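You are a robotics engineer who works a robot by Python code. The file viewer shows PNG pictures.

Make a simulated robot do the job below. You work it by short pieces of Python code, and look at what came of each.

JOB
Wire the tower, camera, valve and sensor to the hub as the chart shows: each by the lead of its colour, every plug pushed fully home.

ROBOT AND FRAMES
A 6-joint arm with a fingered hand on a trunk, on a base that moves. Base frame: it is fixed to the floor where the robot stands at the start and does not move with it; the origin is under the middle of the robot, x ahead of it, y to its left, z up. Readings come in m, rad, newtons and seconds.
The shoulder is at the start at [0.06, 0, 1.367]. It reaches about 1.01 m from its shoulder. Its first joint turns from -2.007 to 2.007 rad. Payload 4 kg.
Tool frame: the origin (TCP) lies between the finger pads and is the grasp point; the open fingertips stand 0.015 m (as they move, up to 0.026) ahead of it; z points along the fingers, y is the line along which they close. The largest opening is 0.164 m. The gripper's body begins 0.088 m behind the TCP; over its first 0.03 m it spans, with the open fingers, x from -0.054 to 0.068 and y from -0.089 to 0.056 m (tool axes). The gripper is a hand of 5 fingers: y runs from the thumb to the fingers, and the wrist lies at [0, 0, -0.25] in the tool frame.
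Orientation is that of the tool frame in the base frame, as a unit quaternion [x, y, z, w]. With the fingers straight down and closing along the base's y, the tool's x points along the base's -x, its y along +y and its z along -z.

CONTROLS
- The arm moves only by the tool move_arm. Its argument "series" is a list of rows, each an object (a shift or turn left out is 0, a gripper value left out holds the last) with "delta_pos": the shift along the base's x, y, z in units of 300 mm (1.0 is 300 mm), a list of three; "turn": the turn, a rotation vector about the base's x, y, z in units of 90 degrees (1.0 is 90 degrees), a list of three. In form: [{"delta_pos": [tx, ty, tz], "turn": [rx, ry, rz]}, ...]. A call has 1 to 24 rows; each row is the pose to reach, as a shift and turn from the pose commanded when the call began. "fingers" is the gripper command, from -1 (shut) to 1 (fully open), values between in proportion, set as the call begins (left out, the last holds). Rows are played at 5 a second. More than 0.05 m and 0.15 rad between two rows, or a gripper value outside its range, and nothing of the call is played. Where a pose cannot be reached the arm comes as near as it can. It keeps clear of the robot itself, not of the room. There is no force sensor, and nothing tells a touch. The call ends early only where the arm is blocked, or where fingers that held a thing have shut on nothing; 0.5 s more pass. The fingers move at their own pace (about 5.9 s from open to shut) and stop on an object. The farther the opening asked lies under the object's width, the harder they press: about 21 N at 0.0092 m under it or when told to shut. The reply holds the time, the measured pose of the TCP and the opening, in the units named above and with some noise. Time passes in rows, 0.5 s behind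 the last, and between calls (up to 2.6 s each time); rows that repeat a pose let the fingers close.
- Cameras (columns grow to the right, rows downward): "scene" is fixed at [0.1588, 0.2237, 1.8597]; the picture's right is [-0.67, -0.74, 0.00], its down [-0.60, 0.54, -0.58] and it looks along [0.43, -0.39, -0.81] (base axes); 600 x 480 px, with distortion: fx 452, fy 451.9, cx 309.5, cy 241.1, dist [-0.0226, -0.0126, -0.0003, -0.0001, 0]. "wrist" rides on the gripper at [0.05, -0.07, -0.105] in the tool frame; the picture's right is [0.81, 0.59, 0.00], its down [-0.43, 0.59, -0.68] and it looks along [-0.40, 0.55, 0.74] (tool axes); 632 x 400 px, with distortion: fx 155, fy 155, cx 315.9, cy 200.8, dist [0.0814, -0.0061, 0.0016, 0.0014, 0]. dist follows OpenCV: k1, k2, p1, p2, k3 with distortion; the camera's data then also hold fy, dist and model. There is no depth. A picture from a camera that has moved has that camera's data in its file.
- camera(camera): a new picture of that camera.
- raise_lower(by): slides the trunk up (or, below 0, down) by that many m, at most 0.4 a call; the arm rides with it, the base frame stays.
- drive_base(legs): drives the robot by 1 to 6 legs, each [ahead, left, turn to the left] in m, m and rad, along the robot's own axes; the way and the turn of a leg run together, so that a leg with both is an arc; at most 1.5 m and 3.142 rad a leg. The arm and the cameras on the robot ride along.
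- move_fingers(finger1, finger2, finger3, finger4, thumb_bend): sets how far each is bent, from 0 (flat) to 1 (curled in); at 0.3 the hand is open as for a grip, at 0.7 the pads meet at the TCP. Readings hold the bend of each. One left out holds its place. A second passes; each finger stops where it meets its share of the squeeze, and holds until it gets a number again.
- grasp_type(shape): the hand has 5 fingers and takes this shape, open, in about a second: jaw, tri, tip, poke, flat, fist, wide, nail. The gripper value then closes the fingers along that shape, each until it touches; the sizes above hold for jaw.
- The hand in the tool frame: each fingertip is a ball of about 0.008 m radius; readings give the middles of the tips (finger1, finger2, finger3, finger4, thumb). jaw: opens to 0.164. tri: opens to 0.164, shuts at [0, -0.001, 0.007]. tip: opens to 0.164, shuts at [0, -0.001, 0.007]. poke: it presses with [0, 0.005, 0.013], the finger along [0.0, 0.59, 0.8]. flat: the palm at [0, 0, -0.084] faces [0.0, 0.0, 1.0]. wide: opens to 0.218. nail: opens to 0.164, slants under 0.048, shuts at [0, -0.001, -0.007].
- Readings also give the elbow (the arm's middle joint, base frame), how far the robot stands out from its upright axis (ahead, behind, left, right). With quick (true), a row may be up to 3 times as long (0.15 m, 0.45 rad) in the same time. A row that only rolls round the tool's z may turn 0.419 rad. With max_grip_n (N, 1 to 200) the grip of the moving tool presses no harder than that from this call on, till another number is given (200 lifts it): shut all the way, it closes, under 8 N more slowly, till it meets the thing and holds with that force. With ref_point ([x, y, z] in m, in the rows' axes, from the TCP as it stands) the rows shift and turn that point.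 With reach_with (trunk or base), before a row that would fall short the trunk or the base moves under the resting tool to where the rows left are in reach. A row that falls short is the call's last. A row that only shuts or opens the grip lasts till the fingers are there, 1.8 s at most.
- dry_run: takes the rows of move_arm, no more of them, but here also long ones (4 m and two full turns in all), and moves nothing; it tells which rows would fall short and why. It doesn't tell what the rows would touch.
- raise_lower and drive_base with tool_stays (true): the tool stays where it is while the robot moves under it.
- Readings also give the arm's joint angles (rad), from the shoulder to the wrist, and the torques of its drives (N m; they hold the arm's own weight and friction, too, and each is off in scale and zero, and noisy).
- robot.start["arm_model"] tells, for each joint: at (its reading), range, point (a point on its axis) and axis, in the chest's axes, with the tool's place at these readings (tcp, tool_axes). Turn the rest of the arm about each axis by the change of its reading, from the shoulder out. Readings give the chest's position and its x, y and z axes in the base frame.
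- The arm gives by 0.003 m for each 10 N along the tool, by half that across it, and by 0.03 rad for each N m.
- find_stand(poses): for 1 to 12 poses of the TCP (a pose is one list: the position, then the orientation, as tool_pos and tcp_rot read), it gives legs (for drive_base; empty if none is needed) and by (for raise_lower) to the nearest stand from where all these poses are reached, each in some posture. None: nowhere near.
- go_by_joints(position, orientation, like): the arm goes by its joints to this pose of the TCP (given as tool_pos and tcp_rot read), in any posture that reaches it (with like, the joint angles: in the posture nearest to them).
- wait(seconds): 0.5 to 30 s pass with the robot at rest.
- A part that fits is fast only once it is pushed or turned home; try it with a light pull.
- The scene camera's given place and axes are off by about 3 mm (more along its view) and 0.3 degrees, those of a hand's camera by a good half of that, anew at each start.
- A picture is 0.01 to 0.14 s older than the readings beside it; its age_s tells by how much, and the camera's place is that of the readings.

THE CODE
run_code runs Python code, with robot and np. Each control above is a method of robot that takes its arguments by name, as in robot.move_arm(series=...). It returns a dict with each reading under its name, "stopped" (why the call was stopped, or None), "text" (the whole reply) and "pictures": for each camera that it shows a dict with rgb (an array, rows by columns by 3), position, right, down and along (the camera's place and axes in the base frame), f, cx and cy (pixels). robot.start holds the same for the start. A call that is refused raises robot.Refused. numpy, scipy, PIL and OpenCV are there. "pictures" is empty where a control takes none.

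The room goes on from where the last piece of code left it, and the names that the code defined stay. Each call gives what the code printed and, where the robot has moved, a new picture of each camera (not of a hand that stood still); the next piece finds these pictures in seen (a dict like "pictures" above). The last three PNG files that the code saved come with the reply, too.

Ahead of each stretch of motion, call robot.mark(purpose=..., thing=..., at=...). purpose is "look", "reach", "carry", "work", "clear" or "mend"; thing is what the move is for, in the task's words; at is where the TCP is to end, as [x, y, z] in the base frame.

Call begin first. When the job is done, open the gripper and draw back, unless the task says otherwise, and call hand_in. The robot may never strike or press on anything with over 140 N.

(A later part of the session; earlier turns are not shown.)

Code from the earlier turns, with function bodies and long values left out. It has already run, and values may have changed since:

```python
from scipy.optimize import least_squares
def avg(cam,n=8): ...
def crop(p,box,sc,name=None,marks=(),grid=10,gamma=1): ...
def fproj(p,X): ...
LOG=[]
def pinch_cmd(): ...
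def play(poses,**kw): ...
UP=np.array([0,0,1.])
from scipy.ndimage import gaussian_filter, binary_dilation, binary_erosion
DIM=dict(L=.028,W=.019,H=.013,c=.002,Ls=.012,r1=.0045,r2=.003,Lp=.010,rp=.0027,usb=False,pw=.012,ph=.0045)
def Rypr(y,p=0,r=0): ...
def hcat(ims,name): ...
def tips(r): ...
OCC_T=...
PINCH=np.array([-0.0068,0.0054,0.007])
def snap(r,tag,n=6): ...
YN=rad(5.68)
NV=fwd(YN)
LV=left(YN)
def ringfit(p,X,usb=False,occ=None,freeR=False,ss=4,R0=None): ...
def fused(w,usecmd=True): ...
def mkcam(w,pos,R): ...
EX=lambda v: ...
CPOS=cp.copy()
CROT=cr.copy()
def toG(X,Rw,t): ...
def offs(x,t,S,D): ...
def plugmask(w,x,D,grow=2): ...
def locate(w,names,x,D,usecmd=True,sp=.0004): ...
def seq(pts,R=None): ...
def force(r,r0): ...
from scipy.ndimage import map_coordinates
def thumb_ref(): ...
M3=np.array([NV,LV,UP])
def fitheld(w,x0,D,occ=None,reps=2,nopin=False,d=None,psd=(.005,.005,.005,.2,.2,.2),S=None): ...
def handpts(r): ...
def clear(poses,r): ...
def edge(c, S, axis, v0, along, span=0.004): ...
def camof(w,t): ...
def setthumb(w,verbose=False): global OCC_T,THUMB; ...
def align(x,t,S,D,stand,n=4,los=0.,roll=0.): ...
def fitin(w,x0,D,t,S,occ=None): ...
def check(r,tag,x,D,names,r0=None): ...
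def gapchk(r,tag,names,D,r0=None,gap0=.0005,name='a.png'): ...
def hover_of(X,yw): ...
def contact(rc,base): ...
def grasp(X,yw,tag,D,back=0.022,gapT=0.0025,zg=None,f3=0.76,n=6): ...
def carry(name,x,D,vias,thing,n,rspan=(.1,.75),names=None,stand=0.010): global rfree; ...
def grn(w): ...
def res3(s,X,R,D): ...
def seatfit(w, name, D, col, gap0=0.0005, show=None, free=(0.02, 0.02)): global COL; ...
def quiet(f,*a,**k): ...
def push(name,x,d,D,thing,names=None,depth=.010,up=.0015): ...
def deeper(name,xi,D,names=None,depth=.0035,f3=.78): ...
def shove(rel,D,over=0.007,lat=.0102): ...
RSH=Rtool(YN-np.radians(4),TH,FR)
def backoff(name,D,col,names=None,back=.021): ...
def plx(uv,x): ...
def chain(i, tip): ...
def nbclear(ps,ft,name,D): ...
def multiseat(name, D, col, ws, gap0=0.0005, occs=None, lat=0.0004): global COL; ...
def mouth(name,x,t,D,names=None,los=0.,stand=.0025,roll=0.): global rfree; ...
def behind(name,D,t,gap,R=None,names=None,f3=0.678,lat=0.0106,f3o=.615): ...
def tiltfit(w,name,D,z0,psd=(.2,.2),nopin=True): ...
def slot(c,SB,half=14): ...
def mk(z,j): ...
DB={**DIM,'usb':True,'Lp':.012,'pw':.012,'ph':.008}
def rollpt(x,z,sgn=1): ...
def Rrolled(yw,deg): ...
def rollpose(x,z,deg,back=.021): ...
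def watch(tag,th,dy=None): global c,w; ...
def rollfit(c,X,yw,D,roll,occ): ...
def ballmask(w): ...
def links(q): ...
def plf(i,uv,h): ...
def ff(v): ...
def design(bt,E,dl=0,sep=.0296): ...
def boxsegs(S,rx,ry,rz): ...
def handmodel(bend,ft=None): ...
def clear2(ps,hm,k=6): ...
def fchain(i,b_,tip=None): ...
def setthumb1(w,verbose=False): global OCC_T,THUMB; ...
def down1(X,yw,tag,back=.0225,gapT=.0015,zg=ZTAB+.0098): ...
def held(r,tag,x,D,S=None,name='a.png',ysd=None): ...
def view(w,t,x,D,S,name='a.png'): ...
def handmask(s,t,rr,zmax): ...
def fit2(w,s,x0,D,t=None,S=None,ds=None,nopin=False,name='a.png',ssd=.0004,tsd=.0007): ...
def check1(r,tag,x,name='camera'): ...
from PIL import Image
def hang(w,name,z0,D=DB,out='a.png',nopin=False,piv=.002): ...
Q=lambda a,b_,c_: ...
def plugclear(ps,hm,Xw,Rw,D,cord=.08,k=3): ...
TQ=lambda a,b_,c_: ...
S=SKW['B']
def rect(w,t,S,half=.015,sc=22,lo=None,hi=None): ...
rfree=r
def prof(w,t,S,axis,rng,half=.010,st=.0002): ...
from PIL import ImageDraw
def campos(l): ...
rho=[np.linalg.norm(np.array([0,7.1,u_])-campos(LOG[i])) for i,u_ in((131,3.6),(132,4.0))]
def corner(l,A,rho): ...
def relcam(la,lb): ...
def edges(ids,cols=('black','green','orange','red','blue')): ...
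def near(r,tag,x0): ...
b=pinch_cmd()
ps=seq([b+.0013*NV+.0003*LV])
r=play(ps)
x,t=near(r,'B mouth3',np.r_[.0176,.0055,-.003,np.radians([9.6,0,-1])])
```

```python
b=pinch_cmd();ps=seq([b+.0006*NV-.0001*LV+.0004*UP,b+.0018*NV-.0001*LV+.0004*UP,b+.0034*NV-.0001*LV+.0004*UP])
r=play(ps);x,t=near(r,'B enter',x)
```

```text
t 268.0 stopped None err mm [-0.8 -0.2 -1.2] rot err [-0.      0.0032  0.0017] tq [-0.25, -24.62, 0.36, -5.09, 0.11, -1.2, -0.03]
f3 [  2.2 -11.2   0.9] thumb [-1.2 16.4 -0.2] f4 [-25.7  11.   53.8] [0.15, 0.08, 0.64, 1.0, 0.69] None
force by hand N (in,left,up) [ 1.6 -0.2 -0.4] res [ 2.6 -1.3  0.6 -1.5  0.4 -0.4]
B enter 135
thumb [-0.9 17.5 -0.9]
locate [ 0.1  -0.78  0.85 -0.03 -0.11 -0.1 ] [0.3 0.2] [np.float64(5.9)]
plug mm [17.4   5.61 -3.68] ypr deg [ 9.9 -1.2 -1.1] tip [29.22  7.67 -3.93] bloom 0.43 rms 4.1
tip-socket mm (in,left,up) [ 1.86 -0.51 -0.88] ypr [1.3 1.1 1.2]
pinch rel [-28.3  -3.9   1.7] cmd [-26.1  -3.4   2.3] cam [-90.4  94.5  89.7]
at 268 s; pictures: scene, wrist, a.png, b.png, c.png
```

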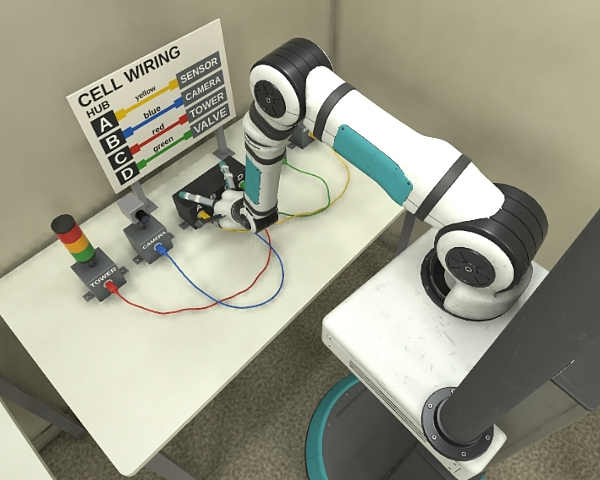

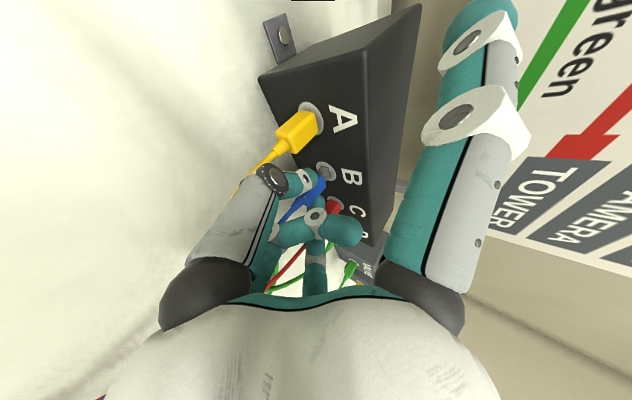

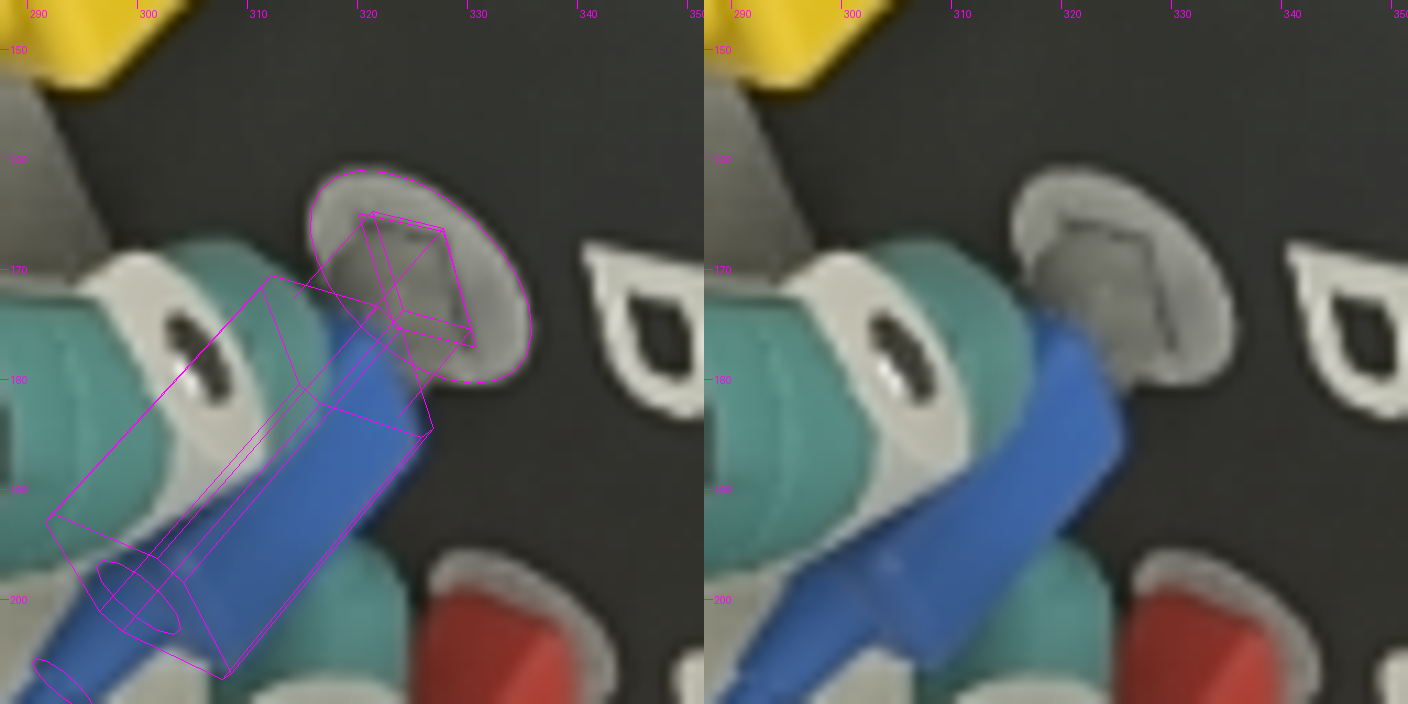

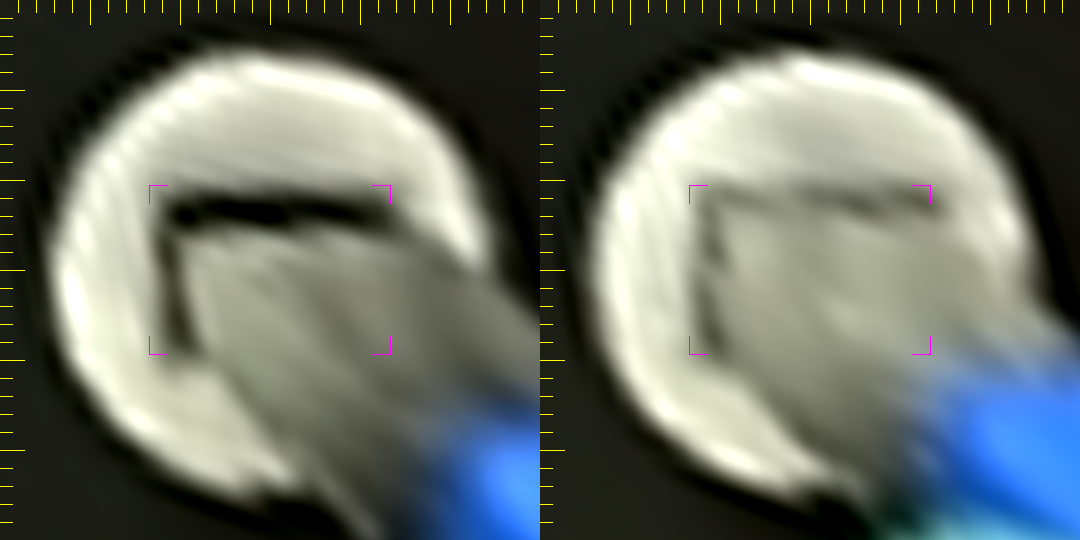

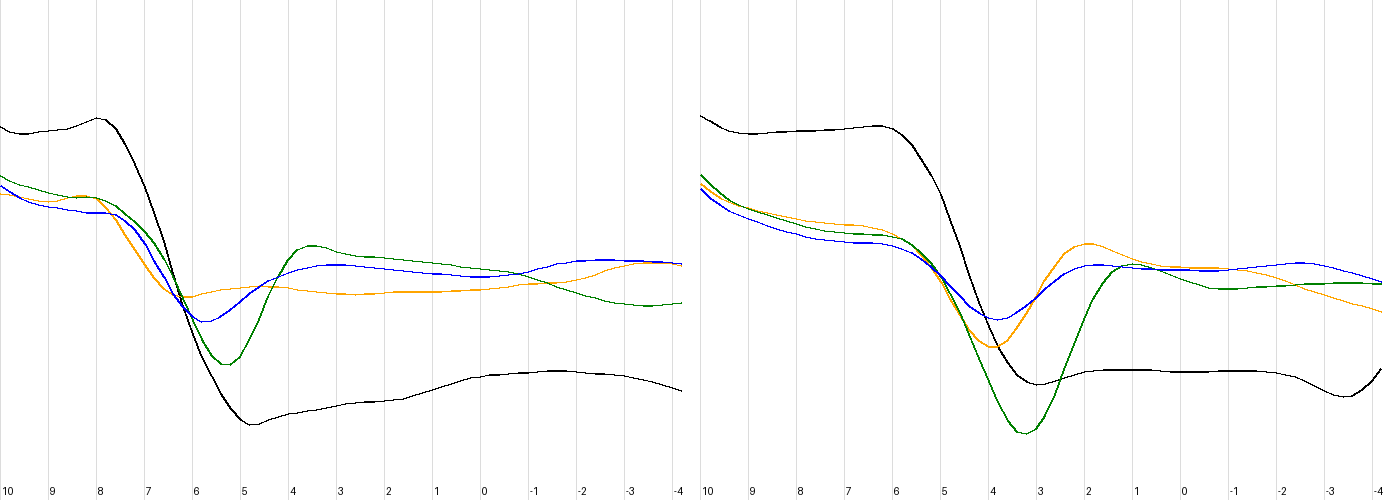

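```python
r,xi,t,gap=deeper('B',x,DB,depth=.0045);z,Xw,Rw=tiltfit(LOG[-1],'B',DB,[gap,0,0,0,0]);print('cmd',(M3@(pinch_cmd()-S)*1000).round(1))
hcat([rect(l,l['t'],S,sc=18) for l in LOG[-2:]],'b.png')
```

```text
t 269.9 stopped None err mm [-2.3 -1.7 -1. ] rot err [-0.0002  0.0058  0.0012] tq [-0.33, -26.09, 0.33, -7.53, -0.21, -1.56, -0.06]
f3 [ 2.3 -9.7  1.3] thumb [-1.6 17.   0.6] f4 [-25.7  11.   53.8] [0.15, 0.08, 0.65, 1.0, 0.67] None
force by hand N (in,left,up) [ 7.7  0.5 -3.2] res [ 1.7 -0.4  0.5 -1.   0.1 -0.1]
B in2 136
thumb [-1.9 17.9 -0.3]
locate [-0.06  0.17 -0.23  0.01  0.03  0.02] [-0.1 -0. ] [np.float64(5.3)]
plug mm [15.37  6.66 -2.39] ypr deg [12.6 -3.4  2.4] tip [27.06  9.28 -3.1 ] bloom 0.16 rms 3.8
tip-socket mm (in,left,up) [ 3.26 -0.16 -0.12] ypr [ 4.1 -1.1  4.6]
IN: plug mm [15.4   6.89 -2.41] [13.5 -2.9  3.1] gap,left,up [ 8.68 -0.05  0.  ] ypr to socket [ 4.9 -0.6  5.3] rms 3.8
B in2 GAP 8.93 yaw,roll [4.1 0.9] bloom 0.06 rms 4.1
pinch rel [-25.   -5.4   1.7]
gap 8.68 yaw,roll,pitch [ 4.8  4.7 -0.6] bloom 0.2 rms 4.05 rear [-38.5  -3.3   0.4]
cmd [-21.6  -4.4   2.7]
at 270 s; pictures: scene, wrist, a.png, b.png
```

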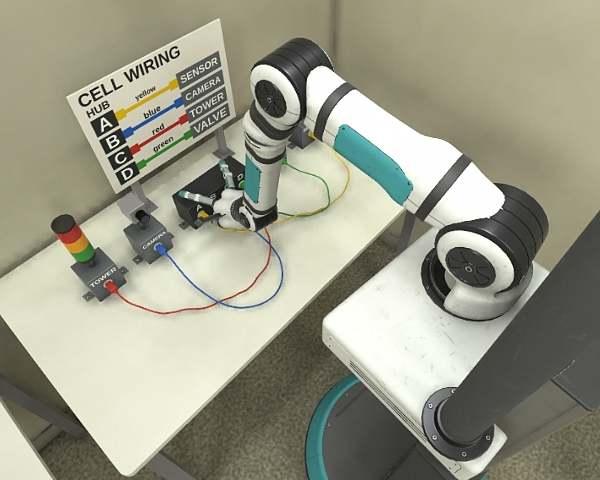

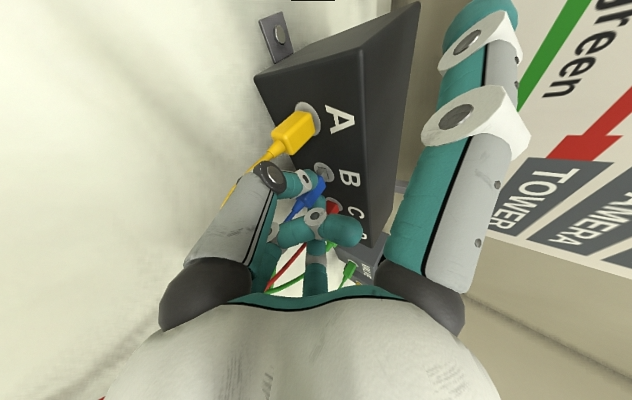

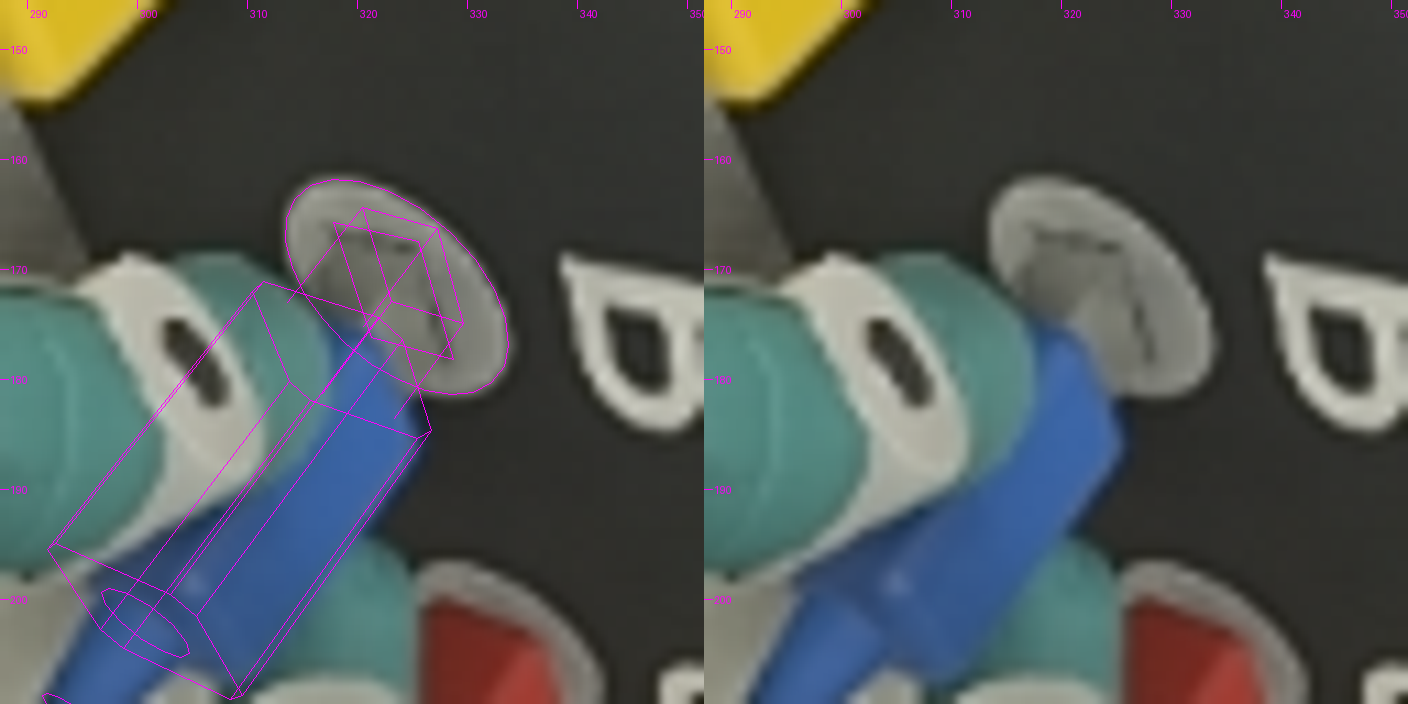

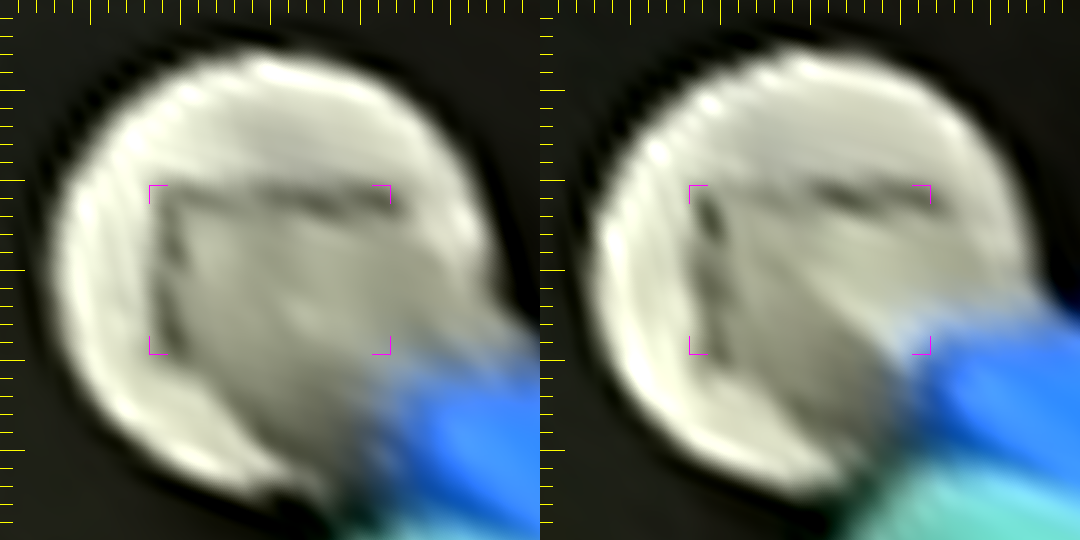

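```python
b=pinch_cmd();r=play(seq([b+.0006*NV+.0013*LV-.0002*UP,b+.0014*NV+.0030*LV-.0004*UP]))
xi,t,gap=check(r,'B in3',xi-[.0005,0,0,.05,0,0],DB,['B'],rfree);z,Xw,Rw=tiltfit(LOG[-1],'B',DB,[gap,0,0,0,0]);print('pinch rel',(M3@(t[0]+t[1]@PINCH-S)*1000).round(1),'cmd',(M3@(pinch_cmd()-S)*1000).round(1))
```

```text
t 270.6 stopped None err mm [-2.5 -1.8 -0.6] rot err [ 0.0007  0.0056 -0.0006] tq [-2.05, -26.62, 0.13, -8.37, -0.45, -1.71, -0.02]
f3 [  1.7 -10.3   1.1] thumb [-1.6 17.   0.6] f4 [-25.7  11.   53.8] [0.15, 0.08, 0.65, 1.0, 0.67] None
force by hand N (in,left,up) [ 8.6  2.2 -2.9] res [ 3.2 -0.7  1.  -2.   0.1 -0.7]
B in3 137
thumb [-2.  17.9 -0.2]
locate [-0.44 -1.02  0.52 -0.04 -0.04 -0.11] [0.1 0.4] [np.float64(5.3)]
plug mm [15.05  5.89 -2.01] ypr deg [ 9.8 -2.1  3.4] tip [26.87  7.94 -2.44] bloom 0.37 rms 3.6
tip-socket mm (in,left,up) [3.72 0.72 0.06] ypr [1.2 0.1 5.8]
IN: plug mm [15.1   5.51 -2.02] [ 8.5 -2.7  2.5] gap,left,up [ 8.3   0.08 -0.07] ypr to socket [-0.2 -0.6  4.9] rms 3.6
gap 8.21 yaw,roll,pitch [-0.   3.9 -0.3] bloom 0.18 rms 3.93 rear [-38.2   0.    0.2]
pinch rel [-24.1  -3.1   1.3] cmd [-20.2  -1.4   2.3]
at 271 s; pictures: scene, wrist, a.png
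```

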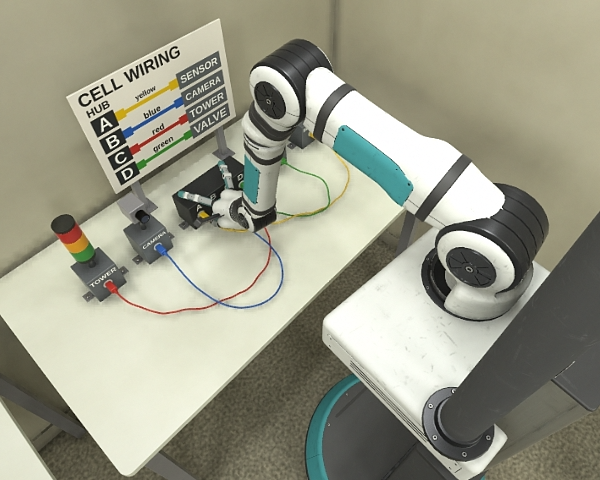

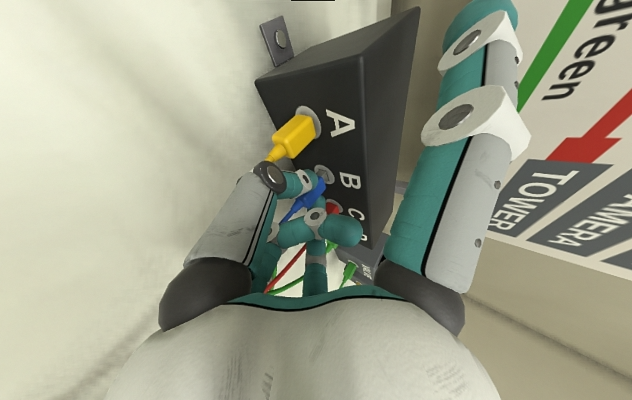

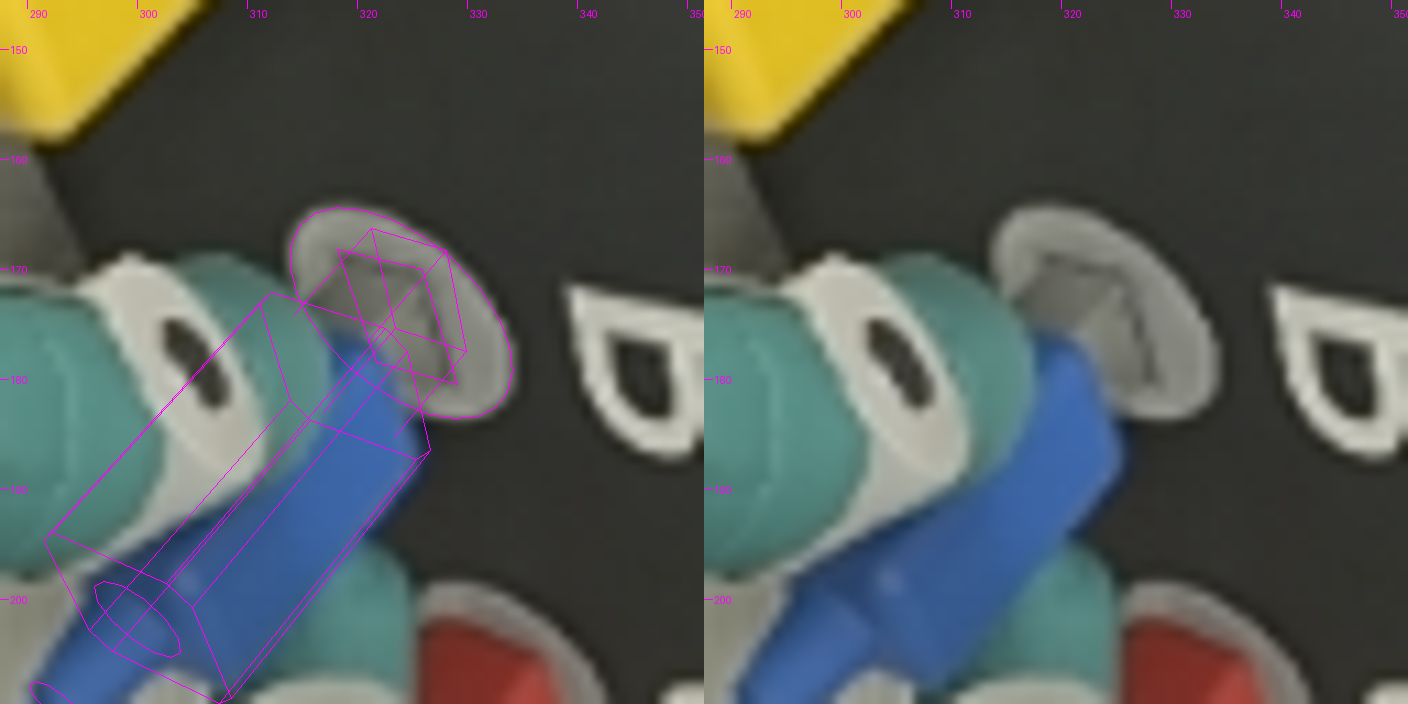

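```python
robot.mark(purpose='reach',thing='shoulder of the blue plug in hub socket B',at=(S-.048*NV+.011*LV-RSH@thumb_ref()).tolist())
rfree,rel,z=behind('B',DB,t,gap,RSH,None,f3=.680,lat=.0113,f3o=.608);r=rfree;t=LOG[-1]['t']
z,Xw,Rw=tiltfit(LOG[-1],'B',DB,[z[0],z[1],0,0,0]);view(LOG[-1],t,toG(Xw,Rw,t),DB,S)
```

```text
f3 [ -0.2 -19.3   0.2] thumb [-1.3 18.4 -1.5] f4 [-25.7  11.   53.8] [0.15, 0.08, 0.6, 1.0, 0.69] None
from [-19.5105  16.6032   2.8605]
t 273.4 stopped None err mm [-0.5 -0.2 -1.4] rot err [-0.0017  0.0022  0.0004] tq [0.21, -23.55, 0.08, -3.76, 0.01, -1.06, 0.07]
f3 [ 0.6 -6.8  0.4] thumb [-1.3 16.4 -0.6] f4 [-25.7  11.   53.8] [0.15, 0.08, 0.66, 1.0, 0.69] None
274.5
B behind 138
thumb [-0.7 17.4 -0.9]
locate [-0.2  -0.36  0.04 -0.02 -0.01 -0.15] [-0.   0.3] [np.float64(6.3)]
B behind GAP 10.43 yaw,roll [-1.   1.3] bloom 0.07 rms 3.3
thumb rel [-47.6  10.3  -1.1] f3 rel [-48.  -14.    0.3]
gap 8.3 yaw,roll,pitch [5.  0.2 6.2] bloom 0.16 rms 3.28 rear [-37.9  -3.4  -4.2]
at 275 s; pictures: scene, wrist, a.png
```

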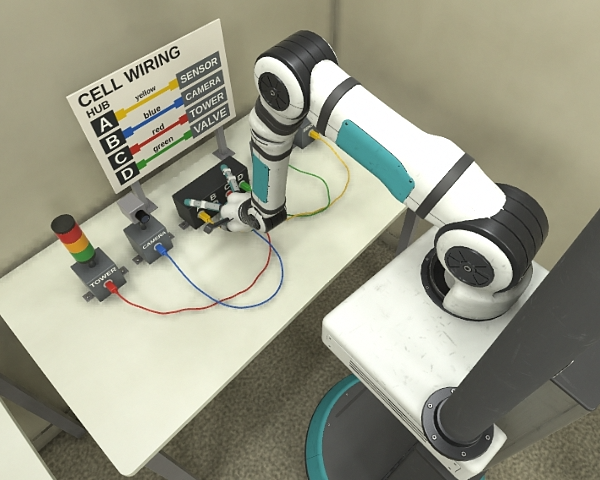

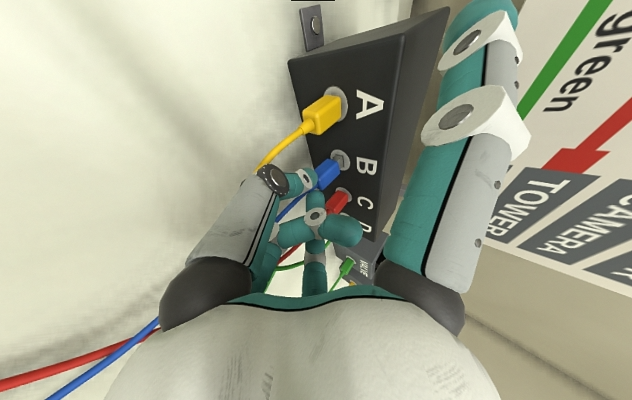

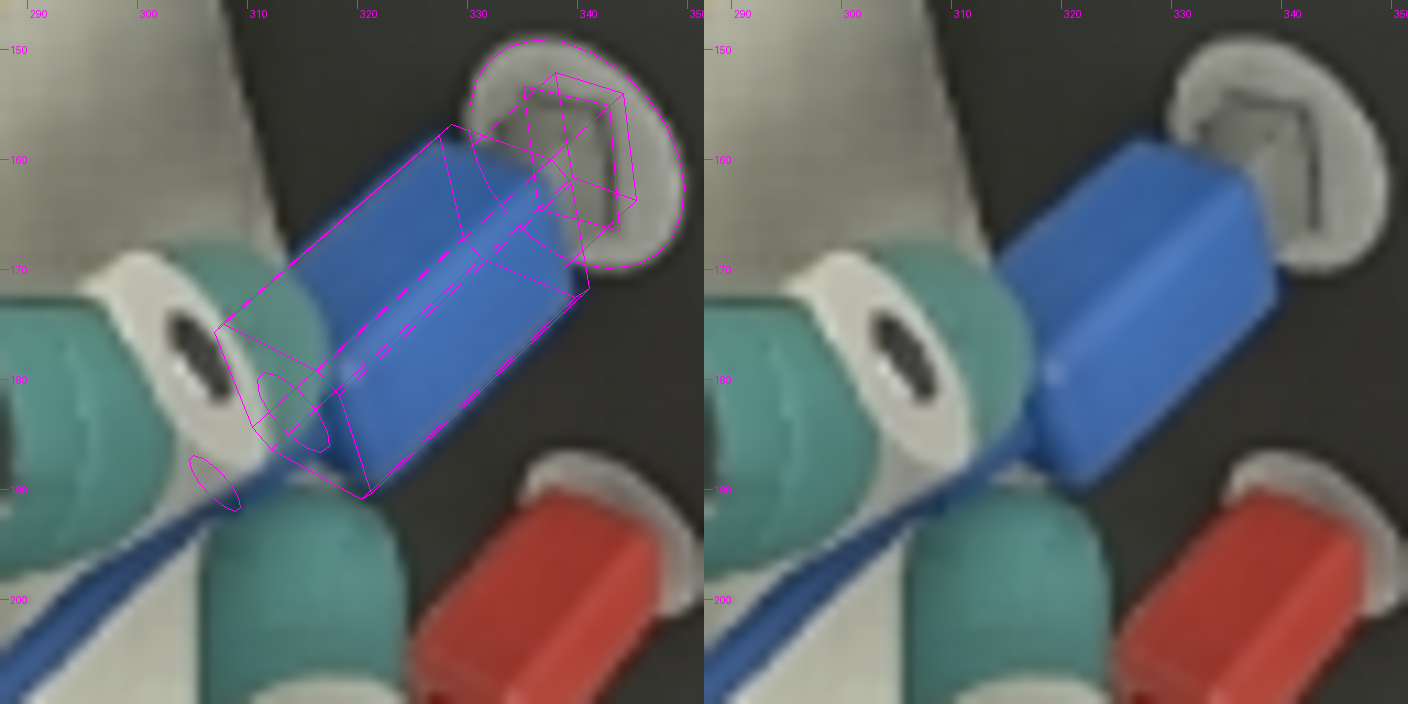

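```python
b=pinch_cmd();TQ=lambda a,b_,c_:b+M3.T@(np.array([a,b_,c_])/1000-rel)
ps=seq([TQ(-46.5,10.1,-2.8),TQ(-44,10.1,-3.0),TQ(-41.5,10.5,-2.2),TQ(-38.5,11,-1.1),TQ(-35.5,11.4,-.3)])
robot.mark(purpose='work',thing='blue plug home in hub socket B',at=(ps[-1][0]+.006*NV).tolist())
r=play(ps);tips(r);force(r,rfree)
w=snap(r,'B half');setthumb(w);t=locate(w,['B'],toG(S-.005*NV,Rypr(YN),fused(w,False)),DB,False,.0006);w['t']=t
z,Xw,Rw=tiltfit(w,'B',DB,[.005,0,0,0,0]);print('thumb rel',(M3@(t[0]+t[1]@thumb_ref()-S)*1000).round(1),'f3 rel',(M3@(t[0]+t[1]@r['fingertips'][2]-S)*1000).round(1));view(w,t,toG(Xw,Rw,t),DB,S)
```

```text
t 275.9 stopped None err mm [-6.4 -2.2 -1.6] rot err [-0.0014  0.0072 -0.0026] tq [-1.41, -28.2, 0.25, -10.33, -0.32, -2.26, -0.07]
f3 [-0.2 -3.8  0.8] thumb [-0.9 17.2 -1.5] f4 [-25.7  11.   53.8] [0.15, 0.08, 0.68, 1.0, 0.69] None
force by hand N (in,left,up) [13.7  0.7 -5.2] res [ 1.3  2.7  0.9 -1.  -1.2  0.9]
B half 139
thumb [-1.1 17.6 -0.7]
locate [ 0.33 -0.43  0.83 -0.   -0.16 -0.08] [0.3 0.1] [np.float64(5.2)]
gap 6.72 yaw,roll,pitch [-0.1  1.2  2.3] bloom 0.15 rms 3.29 rear [-36.7   0.1  -1.5]
thumb rel [-41.9  10.7  -0.1] f3 rel [-42.5 -10.8   1.4]
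at 276 s; pictures: scene, wrist, a.png
```

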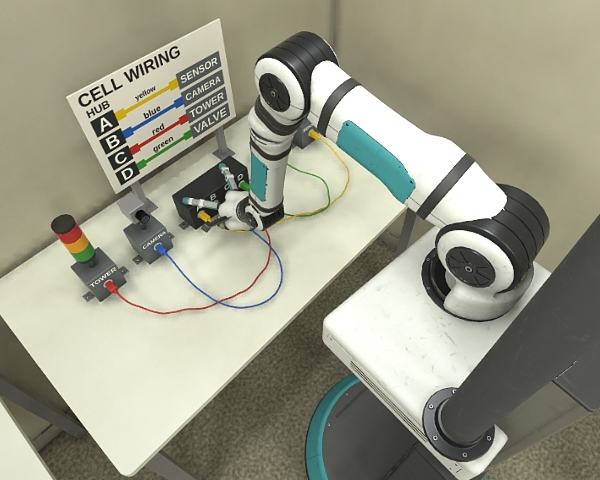

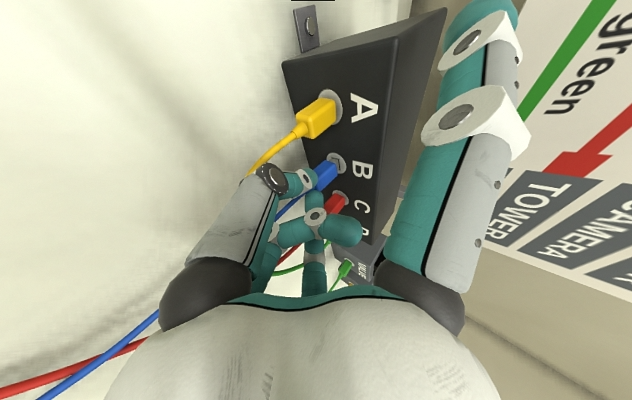

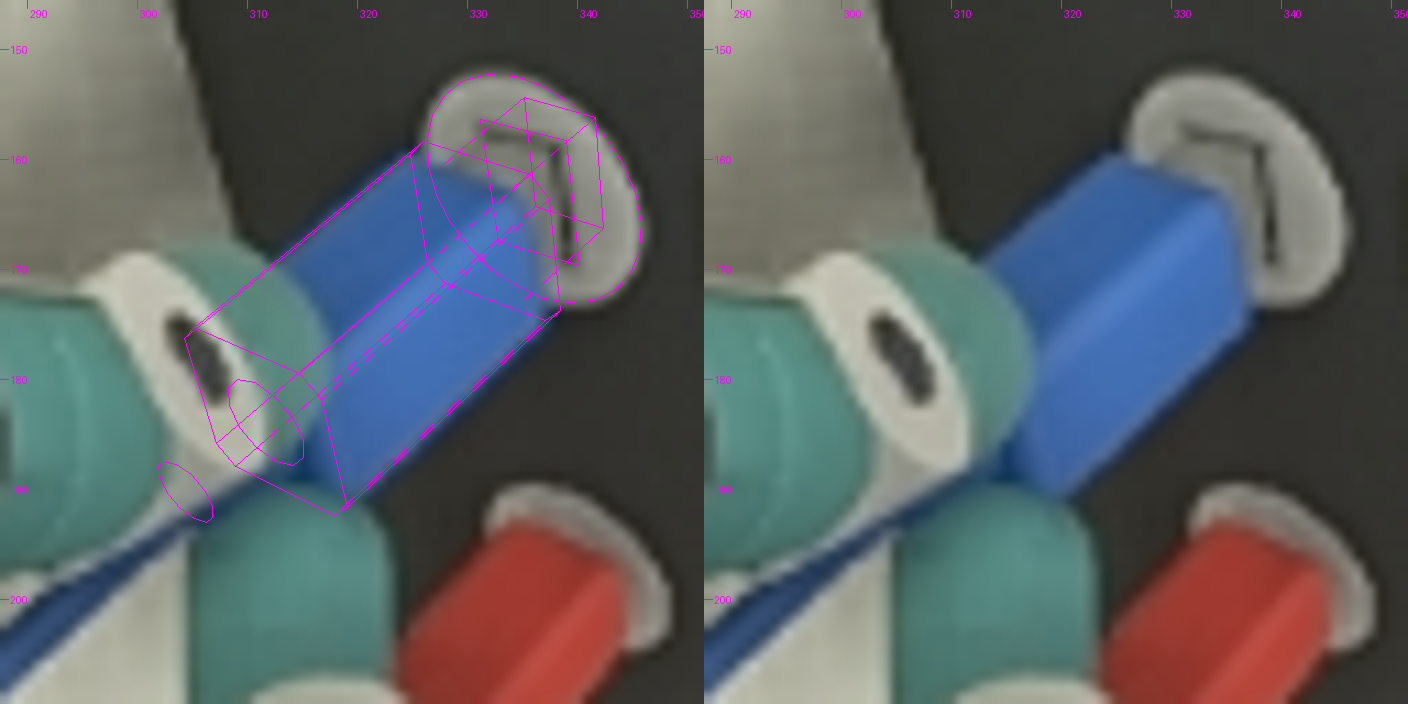

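```python
ps=seq([TQ(-33,11.4,.3),TQ(-29.5,11.3,.7),TQ(-26,11.2,.9),TQ(-23,11.2,1.0)])
r=play(ps);z,t=gapchk(r,'B home',['B'],DB,rfree);z2=tiltfit(LOG[-1],'B',DB,[z[0],0,0,0,0]);quiet(seatfit,LOG[-1],'B',DB,'b')
```

```text
t 277.2 stopped None err mm [-11.8  -3.1   0.5] rot err [-0.0069  0.0159 -0.0104] tq [-2.57, -31.75, 0.04, -16.18, -0.94, -3.55, 0.05]
f3 [-1.5 -5.  -1.3] thumb [-0.4 18.6 -1.7] f4 [-25.7  11.   53.8] [0.15, 0.08, 0.68, 1.0, 0.69] None
force by hand N (in,left,up) [26.4  2.9 -9.1] res [ 0.5  3.3  0.9 -0.6 -1.3 -1.6]
B home 140
thumb [-0.8 18.5 -1.6]
locate [-0.48 -0.27 -0.35 -0.02  0.07 -0.03] [-0.2  0.1] [np.float64(4.8)]
B home GAP 5.64 yaw,roll [1.2 0.1] bloom 0.17 rms 3.3
thumb rel [-35.6  10.3   0.9] f3 rel [-38.  -13.2   1.4]
gap 5.47 yaw,roll,pitch [2.4 0.6 0.5] bloom 0.16 rms 3.42 rear [-35.4  -1.6  -0.3]
B home B SEAT gap 5.71 yaw,roll,pitch [ 0.8  0.5 -0.8] bloom 0.14 rms 3.4
at 277 s; pictures: scene, wrist, a.png
```

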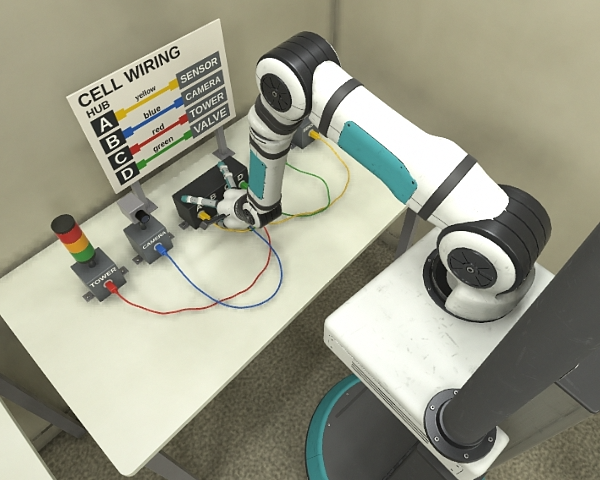

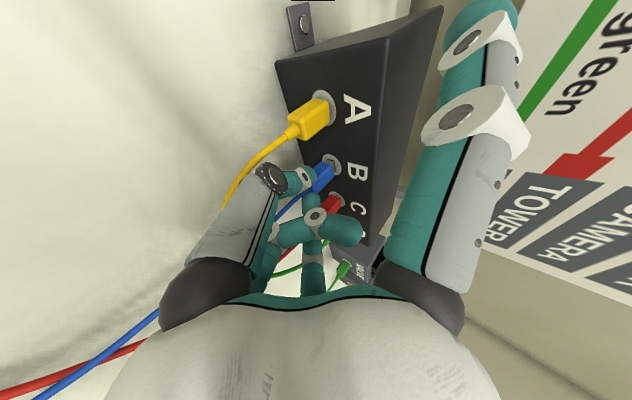

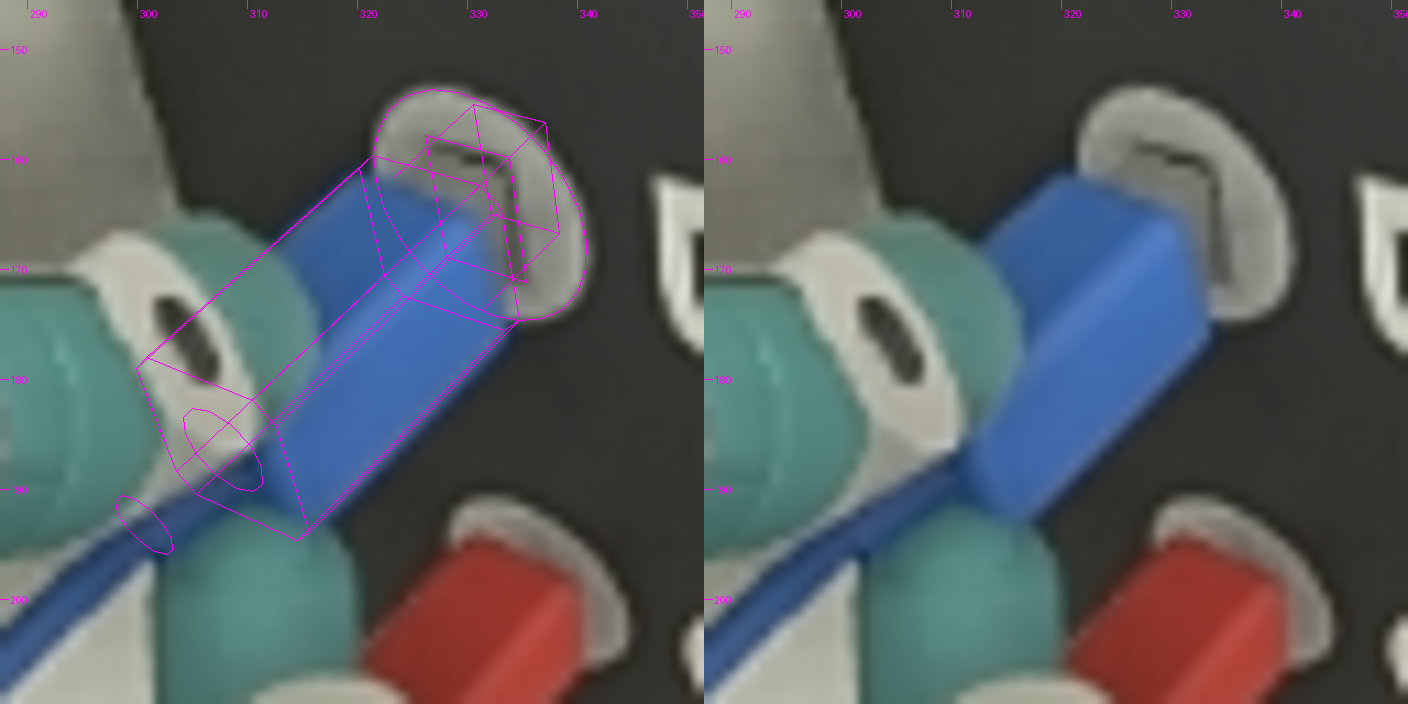

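```python
ps=seq([TQ(-22.2,12.2,0.),TQ(-21,12.8,-.6),TQ(-20,12.4,-.4)])
r=play(ps);z,t=gapchk(r,'B home2',['B'],DB,rfree,gap0=.003);z2=tiltfit(LOG[-1],'B',DB,[z[0],0,0,0,0]);quiet(seatfit,LOG[-1],'B',DB,'b',z[0])
```

```text
t 277.9 stopped None err mm [-14.4  -3.7   1.3] rot err [-0.0099  0.0174 -0.0145] tq [-2.93, -32.16, -0.16, -18.73, -1.16, -3.79, 0.06]
f3 [-2.3 -5.5 -1.7] thumb [-0.1 17.4 -0.9] f4 [-25.7  11.   53.8] [0.15, 0.08, 0.67, 1.0, 0.69] None
force by hand N (in,left,up) [ 33.4   3.  -13.8] res [ 1.1  3.7  1.2 -1.1 -1.5 -2.3]
B home2 141
thumb [-0.8 17.9 -1.2]
locate [-0.82 -1.08 -0.02 -0.04  0.03 -0.16] [-0.1  0.4] [np.float64(6.9)]
B home2 GAP 5.69 yaw,roll [0.3 0.3] bloom 0.1 rms 3.5
thumb rel [-35.9  10.1   0.9] f3 rel [-39.4 -13.1   0.6]
gap 5.19 yaw,roll,pitch [2.8 0.6 2.3] bloom 0.1 rms 3.55 rear [-35.1  -1.8  -1.5]
B home2 B SEAT gap 5.63 yaw,roll,pitch [0.9 0.7 0.3] bloom 0.09 rms 3.6
at 278 s; pictures: scene, wrist, a.png
```

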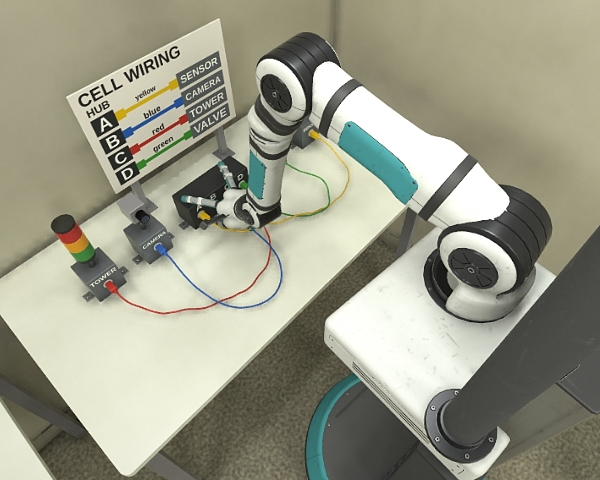

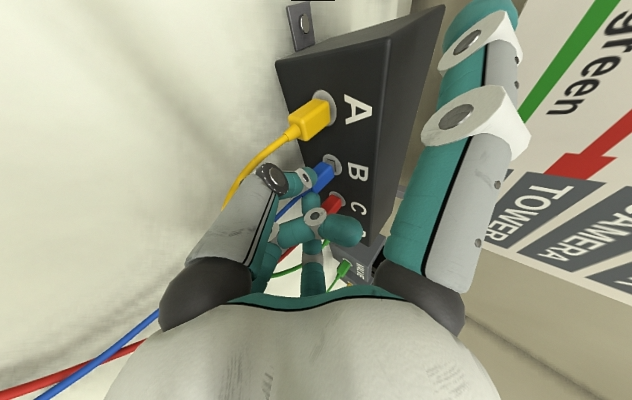

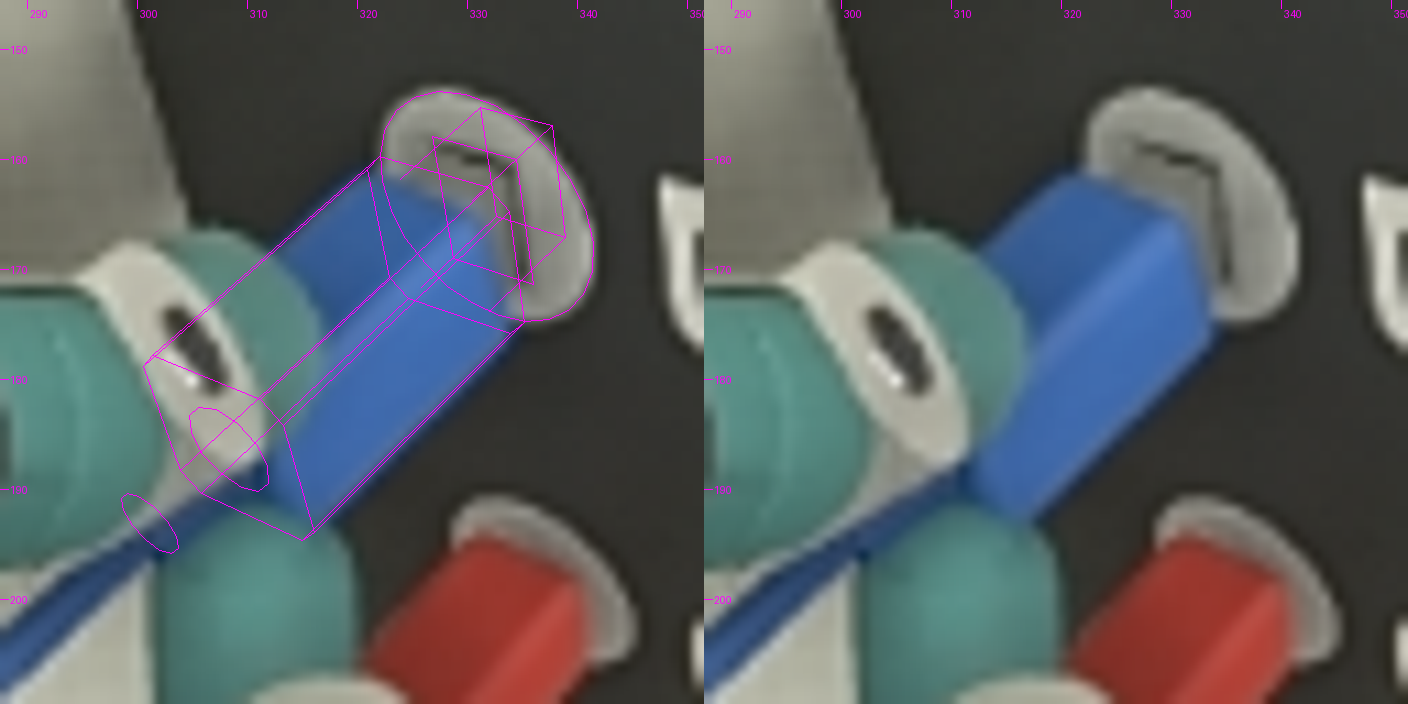

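```python
w=LOG[-1];w['rgb']=avg('wrist',20)['rgb']
hcat([rect(l,l['t'],S,sc=13) for l in LOG[138:142]],'b.png');edges([129,138,139,140,141])
for i in (120,121,122,138,139,140,141):
    l=LOG[i];rr=l['r'];print(i,l['tag'],rr['chest position'],rr['chest axes'][2],rr['robot x, y, heading'],rr['joint torques'],'pinch-cmd',(M3@(l['t'][0]+l['t'][1]@PINCH-l['cmd'][0]-l['cmd'][1]@PINCH)*1000).round(1))
clear2([t],handmodel(r['bend'],r['fingertips']),8)
for n_ in 'AC': nbclear([t],r['fingertips'],n_,DIM)
for i,nm in enumerate(('f1','f2','f3','f4','th')):
    ch=fchain(i,r['bend'][i],r['fingertips'][i]);print(nm,[(M3@(t[0]+t[1]@c-S)*1000).round(1).tolist() for c in ch])
s=avg('scene',10);hcat([crop(s,(170,150,290,250),7),Image.fromarray(np.clip(w['rgb'][80:300,200:400],0,255).astype('uint8')).resize((636,700),Image.LANCZOS)],'a.png')
```

```text
120 camera behind2 [0.203, -0.1972, 1.3662] [0.0017, 0.0021, 1.0] [0.2012, -0.2007, -0.001] [-0.17, -24.49, 0.27, -4.99, -0.06, -1.02, 0.04] pinch-cmd [-1.3 -0.7  0.1]
121 camera half [0.2007, -0.1956, 1.3659] [0.0008, 0.0019, 1.0] [0.201, -0.2007, -0.001] [1.07, -28.64, 0.0, -10.12, -0.2, -2.1, 0.01] pinch-cmd [-6.3 -0.  -0.4]
122 camera home [0.201, -0.1977, 1.367] [0.0, 0.0016, 1.0] [0.2011, -0.2008, -0.001] [2.17, -28.44, 0.06, -11.5, -0.46, -2.1, 0.04] pinch-cmd [-8.3 -1.4  1.1]
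138 B behind [0.2028, -0.1991, 1.3648] [0.0019, 0.0012, 1.0] [0.2012, -0.2007, -0.001] [-0.39, -23.58, -0.26, -3.87, 0.05, -1.03, 0.02] pinch-cmd [-1.1 -0.4 -0.6]
139 B half [0.2017, -0.1984, 1.3657] [0.0008, 0.0009, 1.0] [0.201, -0.2007, -0.001] [-1.41, -28.2, 0.25, -10.33, -0.32, -2.26, -0.07] pinch-cmd [-7.1 -1.4 -0.7]
140 B home [0.1994, -0.1999, 1.3659] [-0.0008, 0.0006, 1.0] [0.201, -0.2008, -0.001] [-2.57, -31.75, 0.04, -16.18, -0.94, -3.55, 0.05] pinch-cmd [-13.7  -2.5   0. ]
141 B home2 [0.1988, -0.1985, 1.3655] [-0.0015, 0.0004, 1.0] [0.2011, -0.2008, -0.001] [-2.93, -32.16, -0.16, -18.73, -1.16, -3.79, 0.06] pinch-cmd [-17.1  -3.2   1.1]
clear [('f1.0', 'hub', 16.1), ('f1.1', 'hub', 25.4), ('th.0', 'hub', 27.3), ('f3.0', 'hub', 31.4), ('f3.0', 'table', 38.0), ('th.0', 'table', 38.6), ('f2.0', 'hub', 40.5), ('th.1', 'hub', 43.4)]
to A {('f3', 'body'): np.float64(48.0), ('f3', 'cord'): np.float64(52.1), ('th', 'body'): np.float64(21.6), ('th', 'cord'): np.float64(9.7)}
to C {('f3', 'body'): np.float64(21.2), ('f3', 'cord'): np.float64(18.5), ('th', 'body'): np.float64(43.9), ('th', 'cord'): np.float64(48.6)}
f1 [[14.7, 72.7, 69.1], [-4.4, 69.3, 78.6], [-35.9, 58.9, 87.8], [-80.0, 37.7, 91.4]]
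f2 [[16.8, -56.3, 93.5], [-3.0, -50.3, 100.2], [-34.9, -37.8, 103.6], [-78.9, -16.8, 98.4]]
f3 [[-39.4, -13.1, 0.6], [-54.9, -22.5, 12.4], [-77.6, -43.2, 27.9], [-113.0, -39.2, 61.7]]
f4 [[-60.3, 5.7, 56.4], [-63.0, 3.0, 35.1], [-89.6, -0.3, 13.4], [-135.2, 1.3, 32.0]]
th [[-35.3, 9.6, 1.2], [-51.9, 20.5, 9.8], [-76.8, 42.7, 19.1], [-114.8, 48.9, 50.4]]
at 278 s; pictures: b.png, c.png, a.png
```

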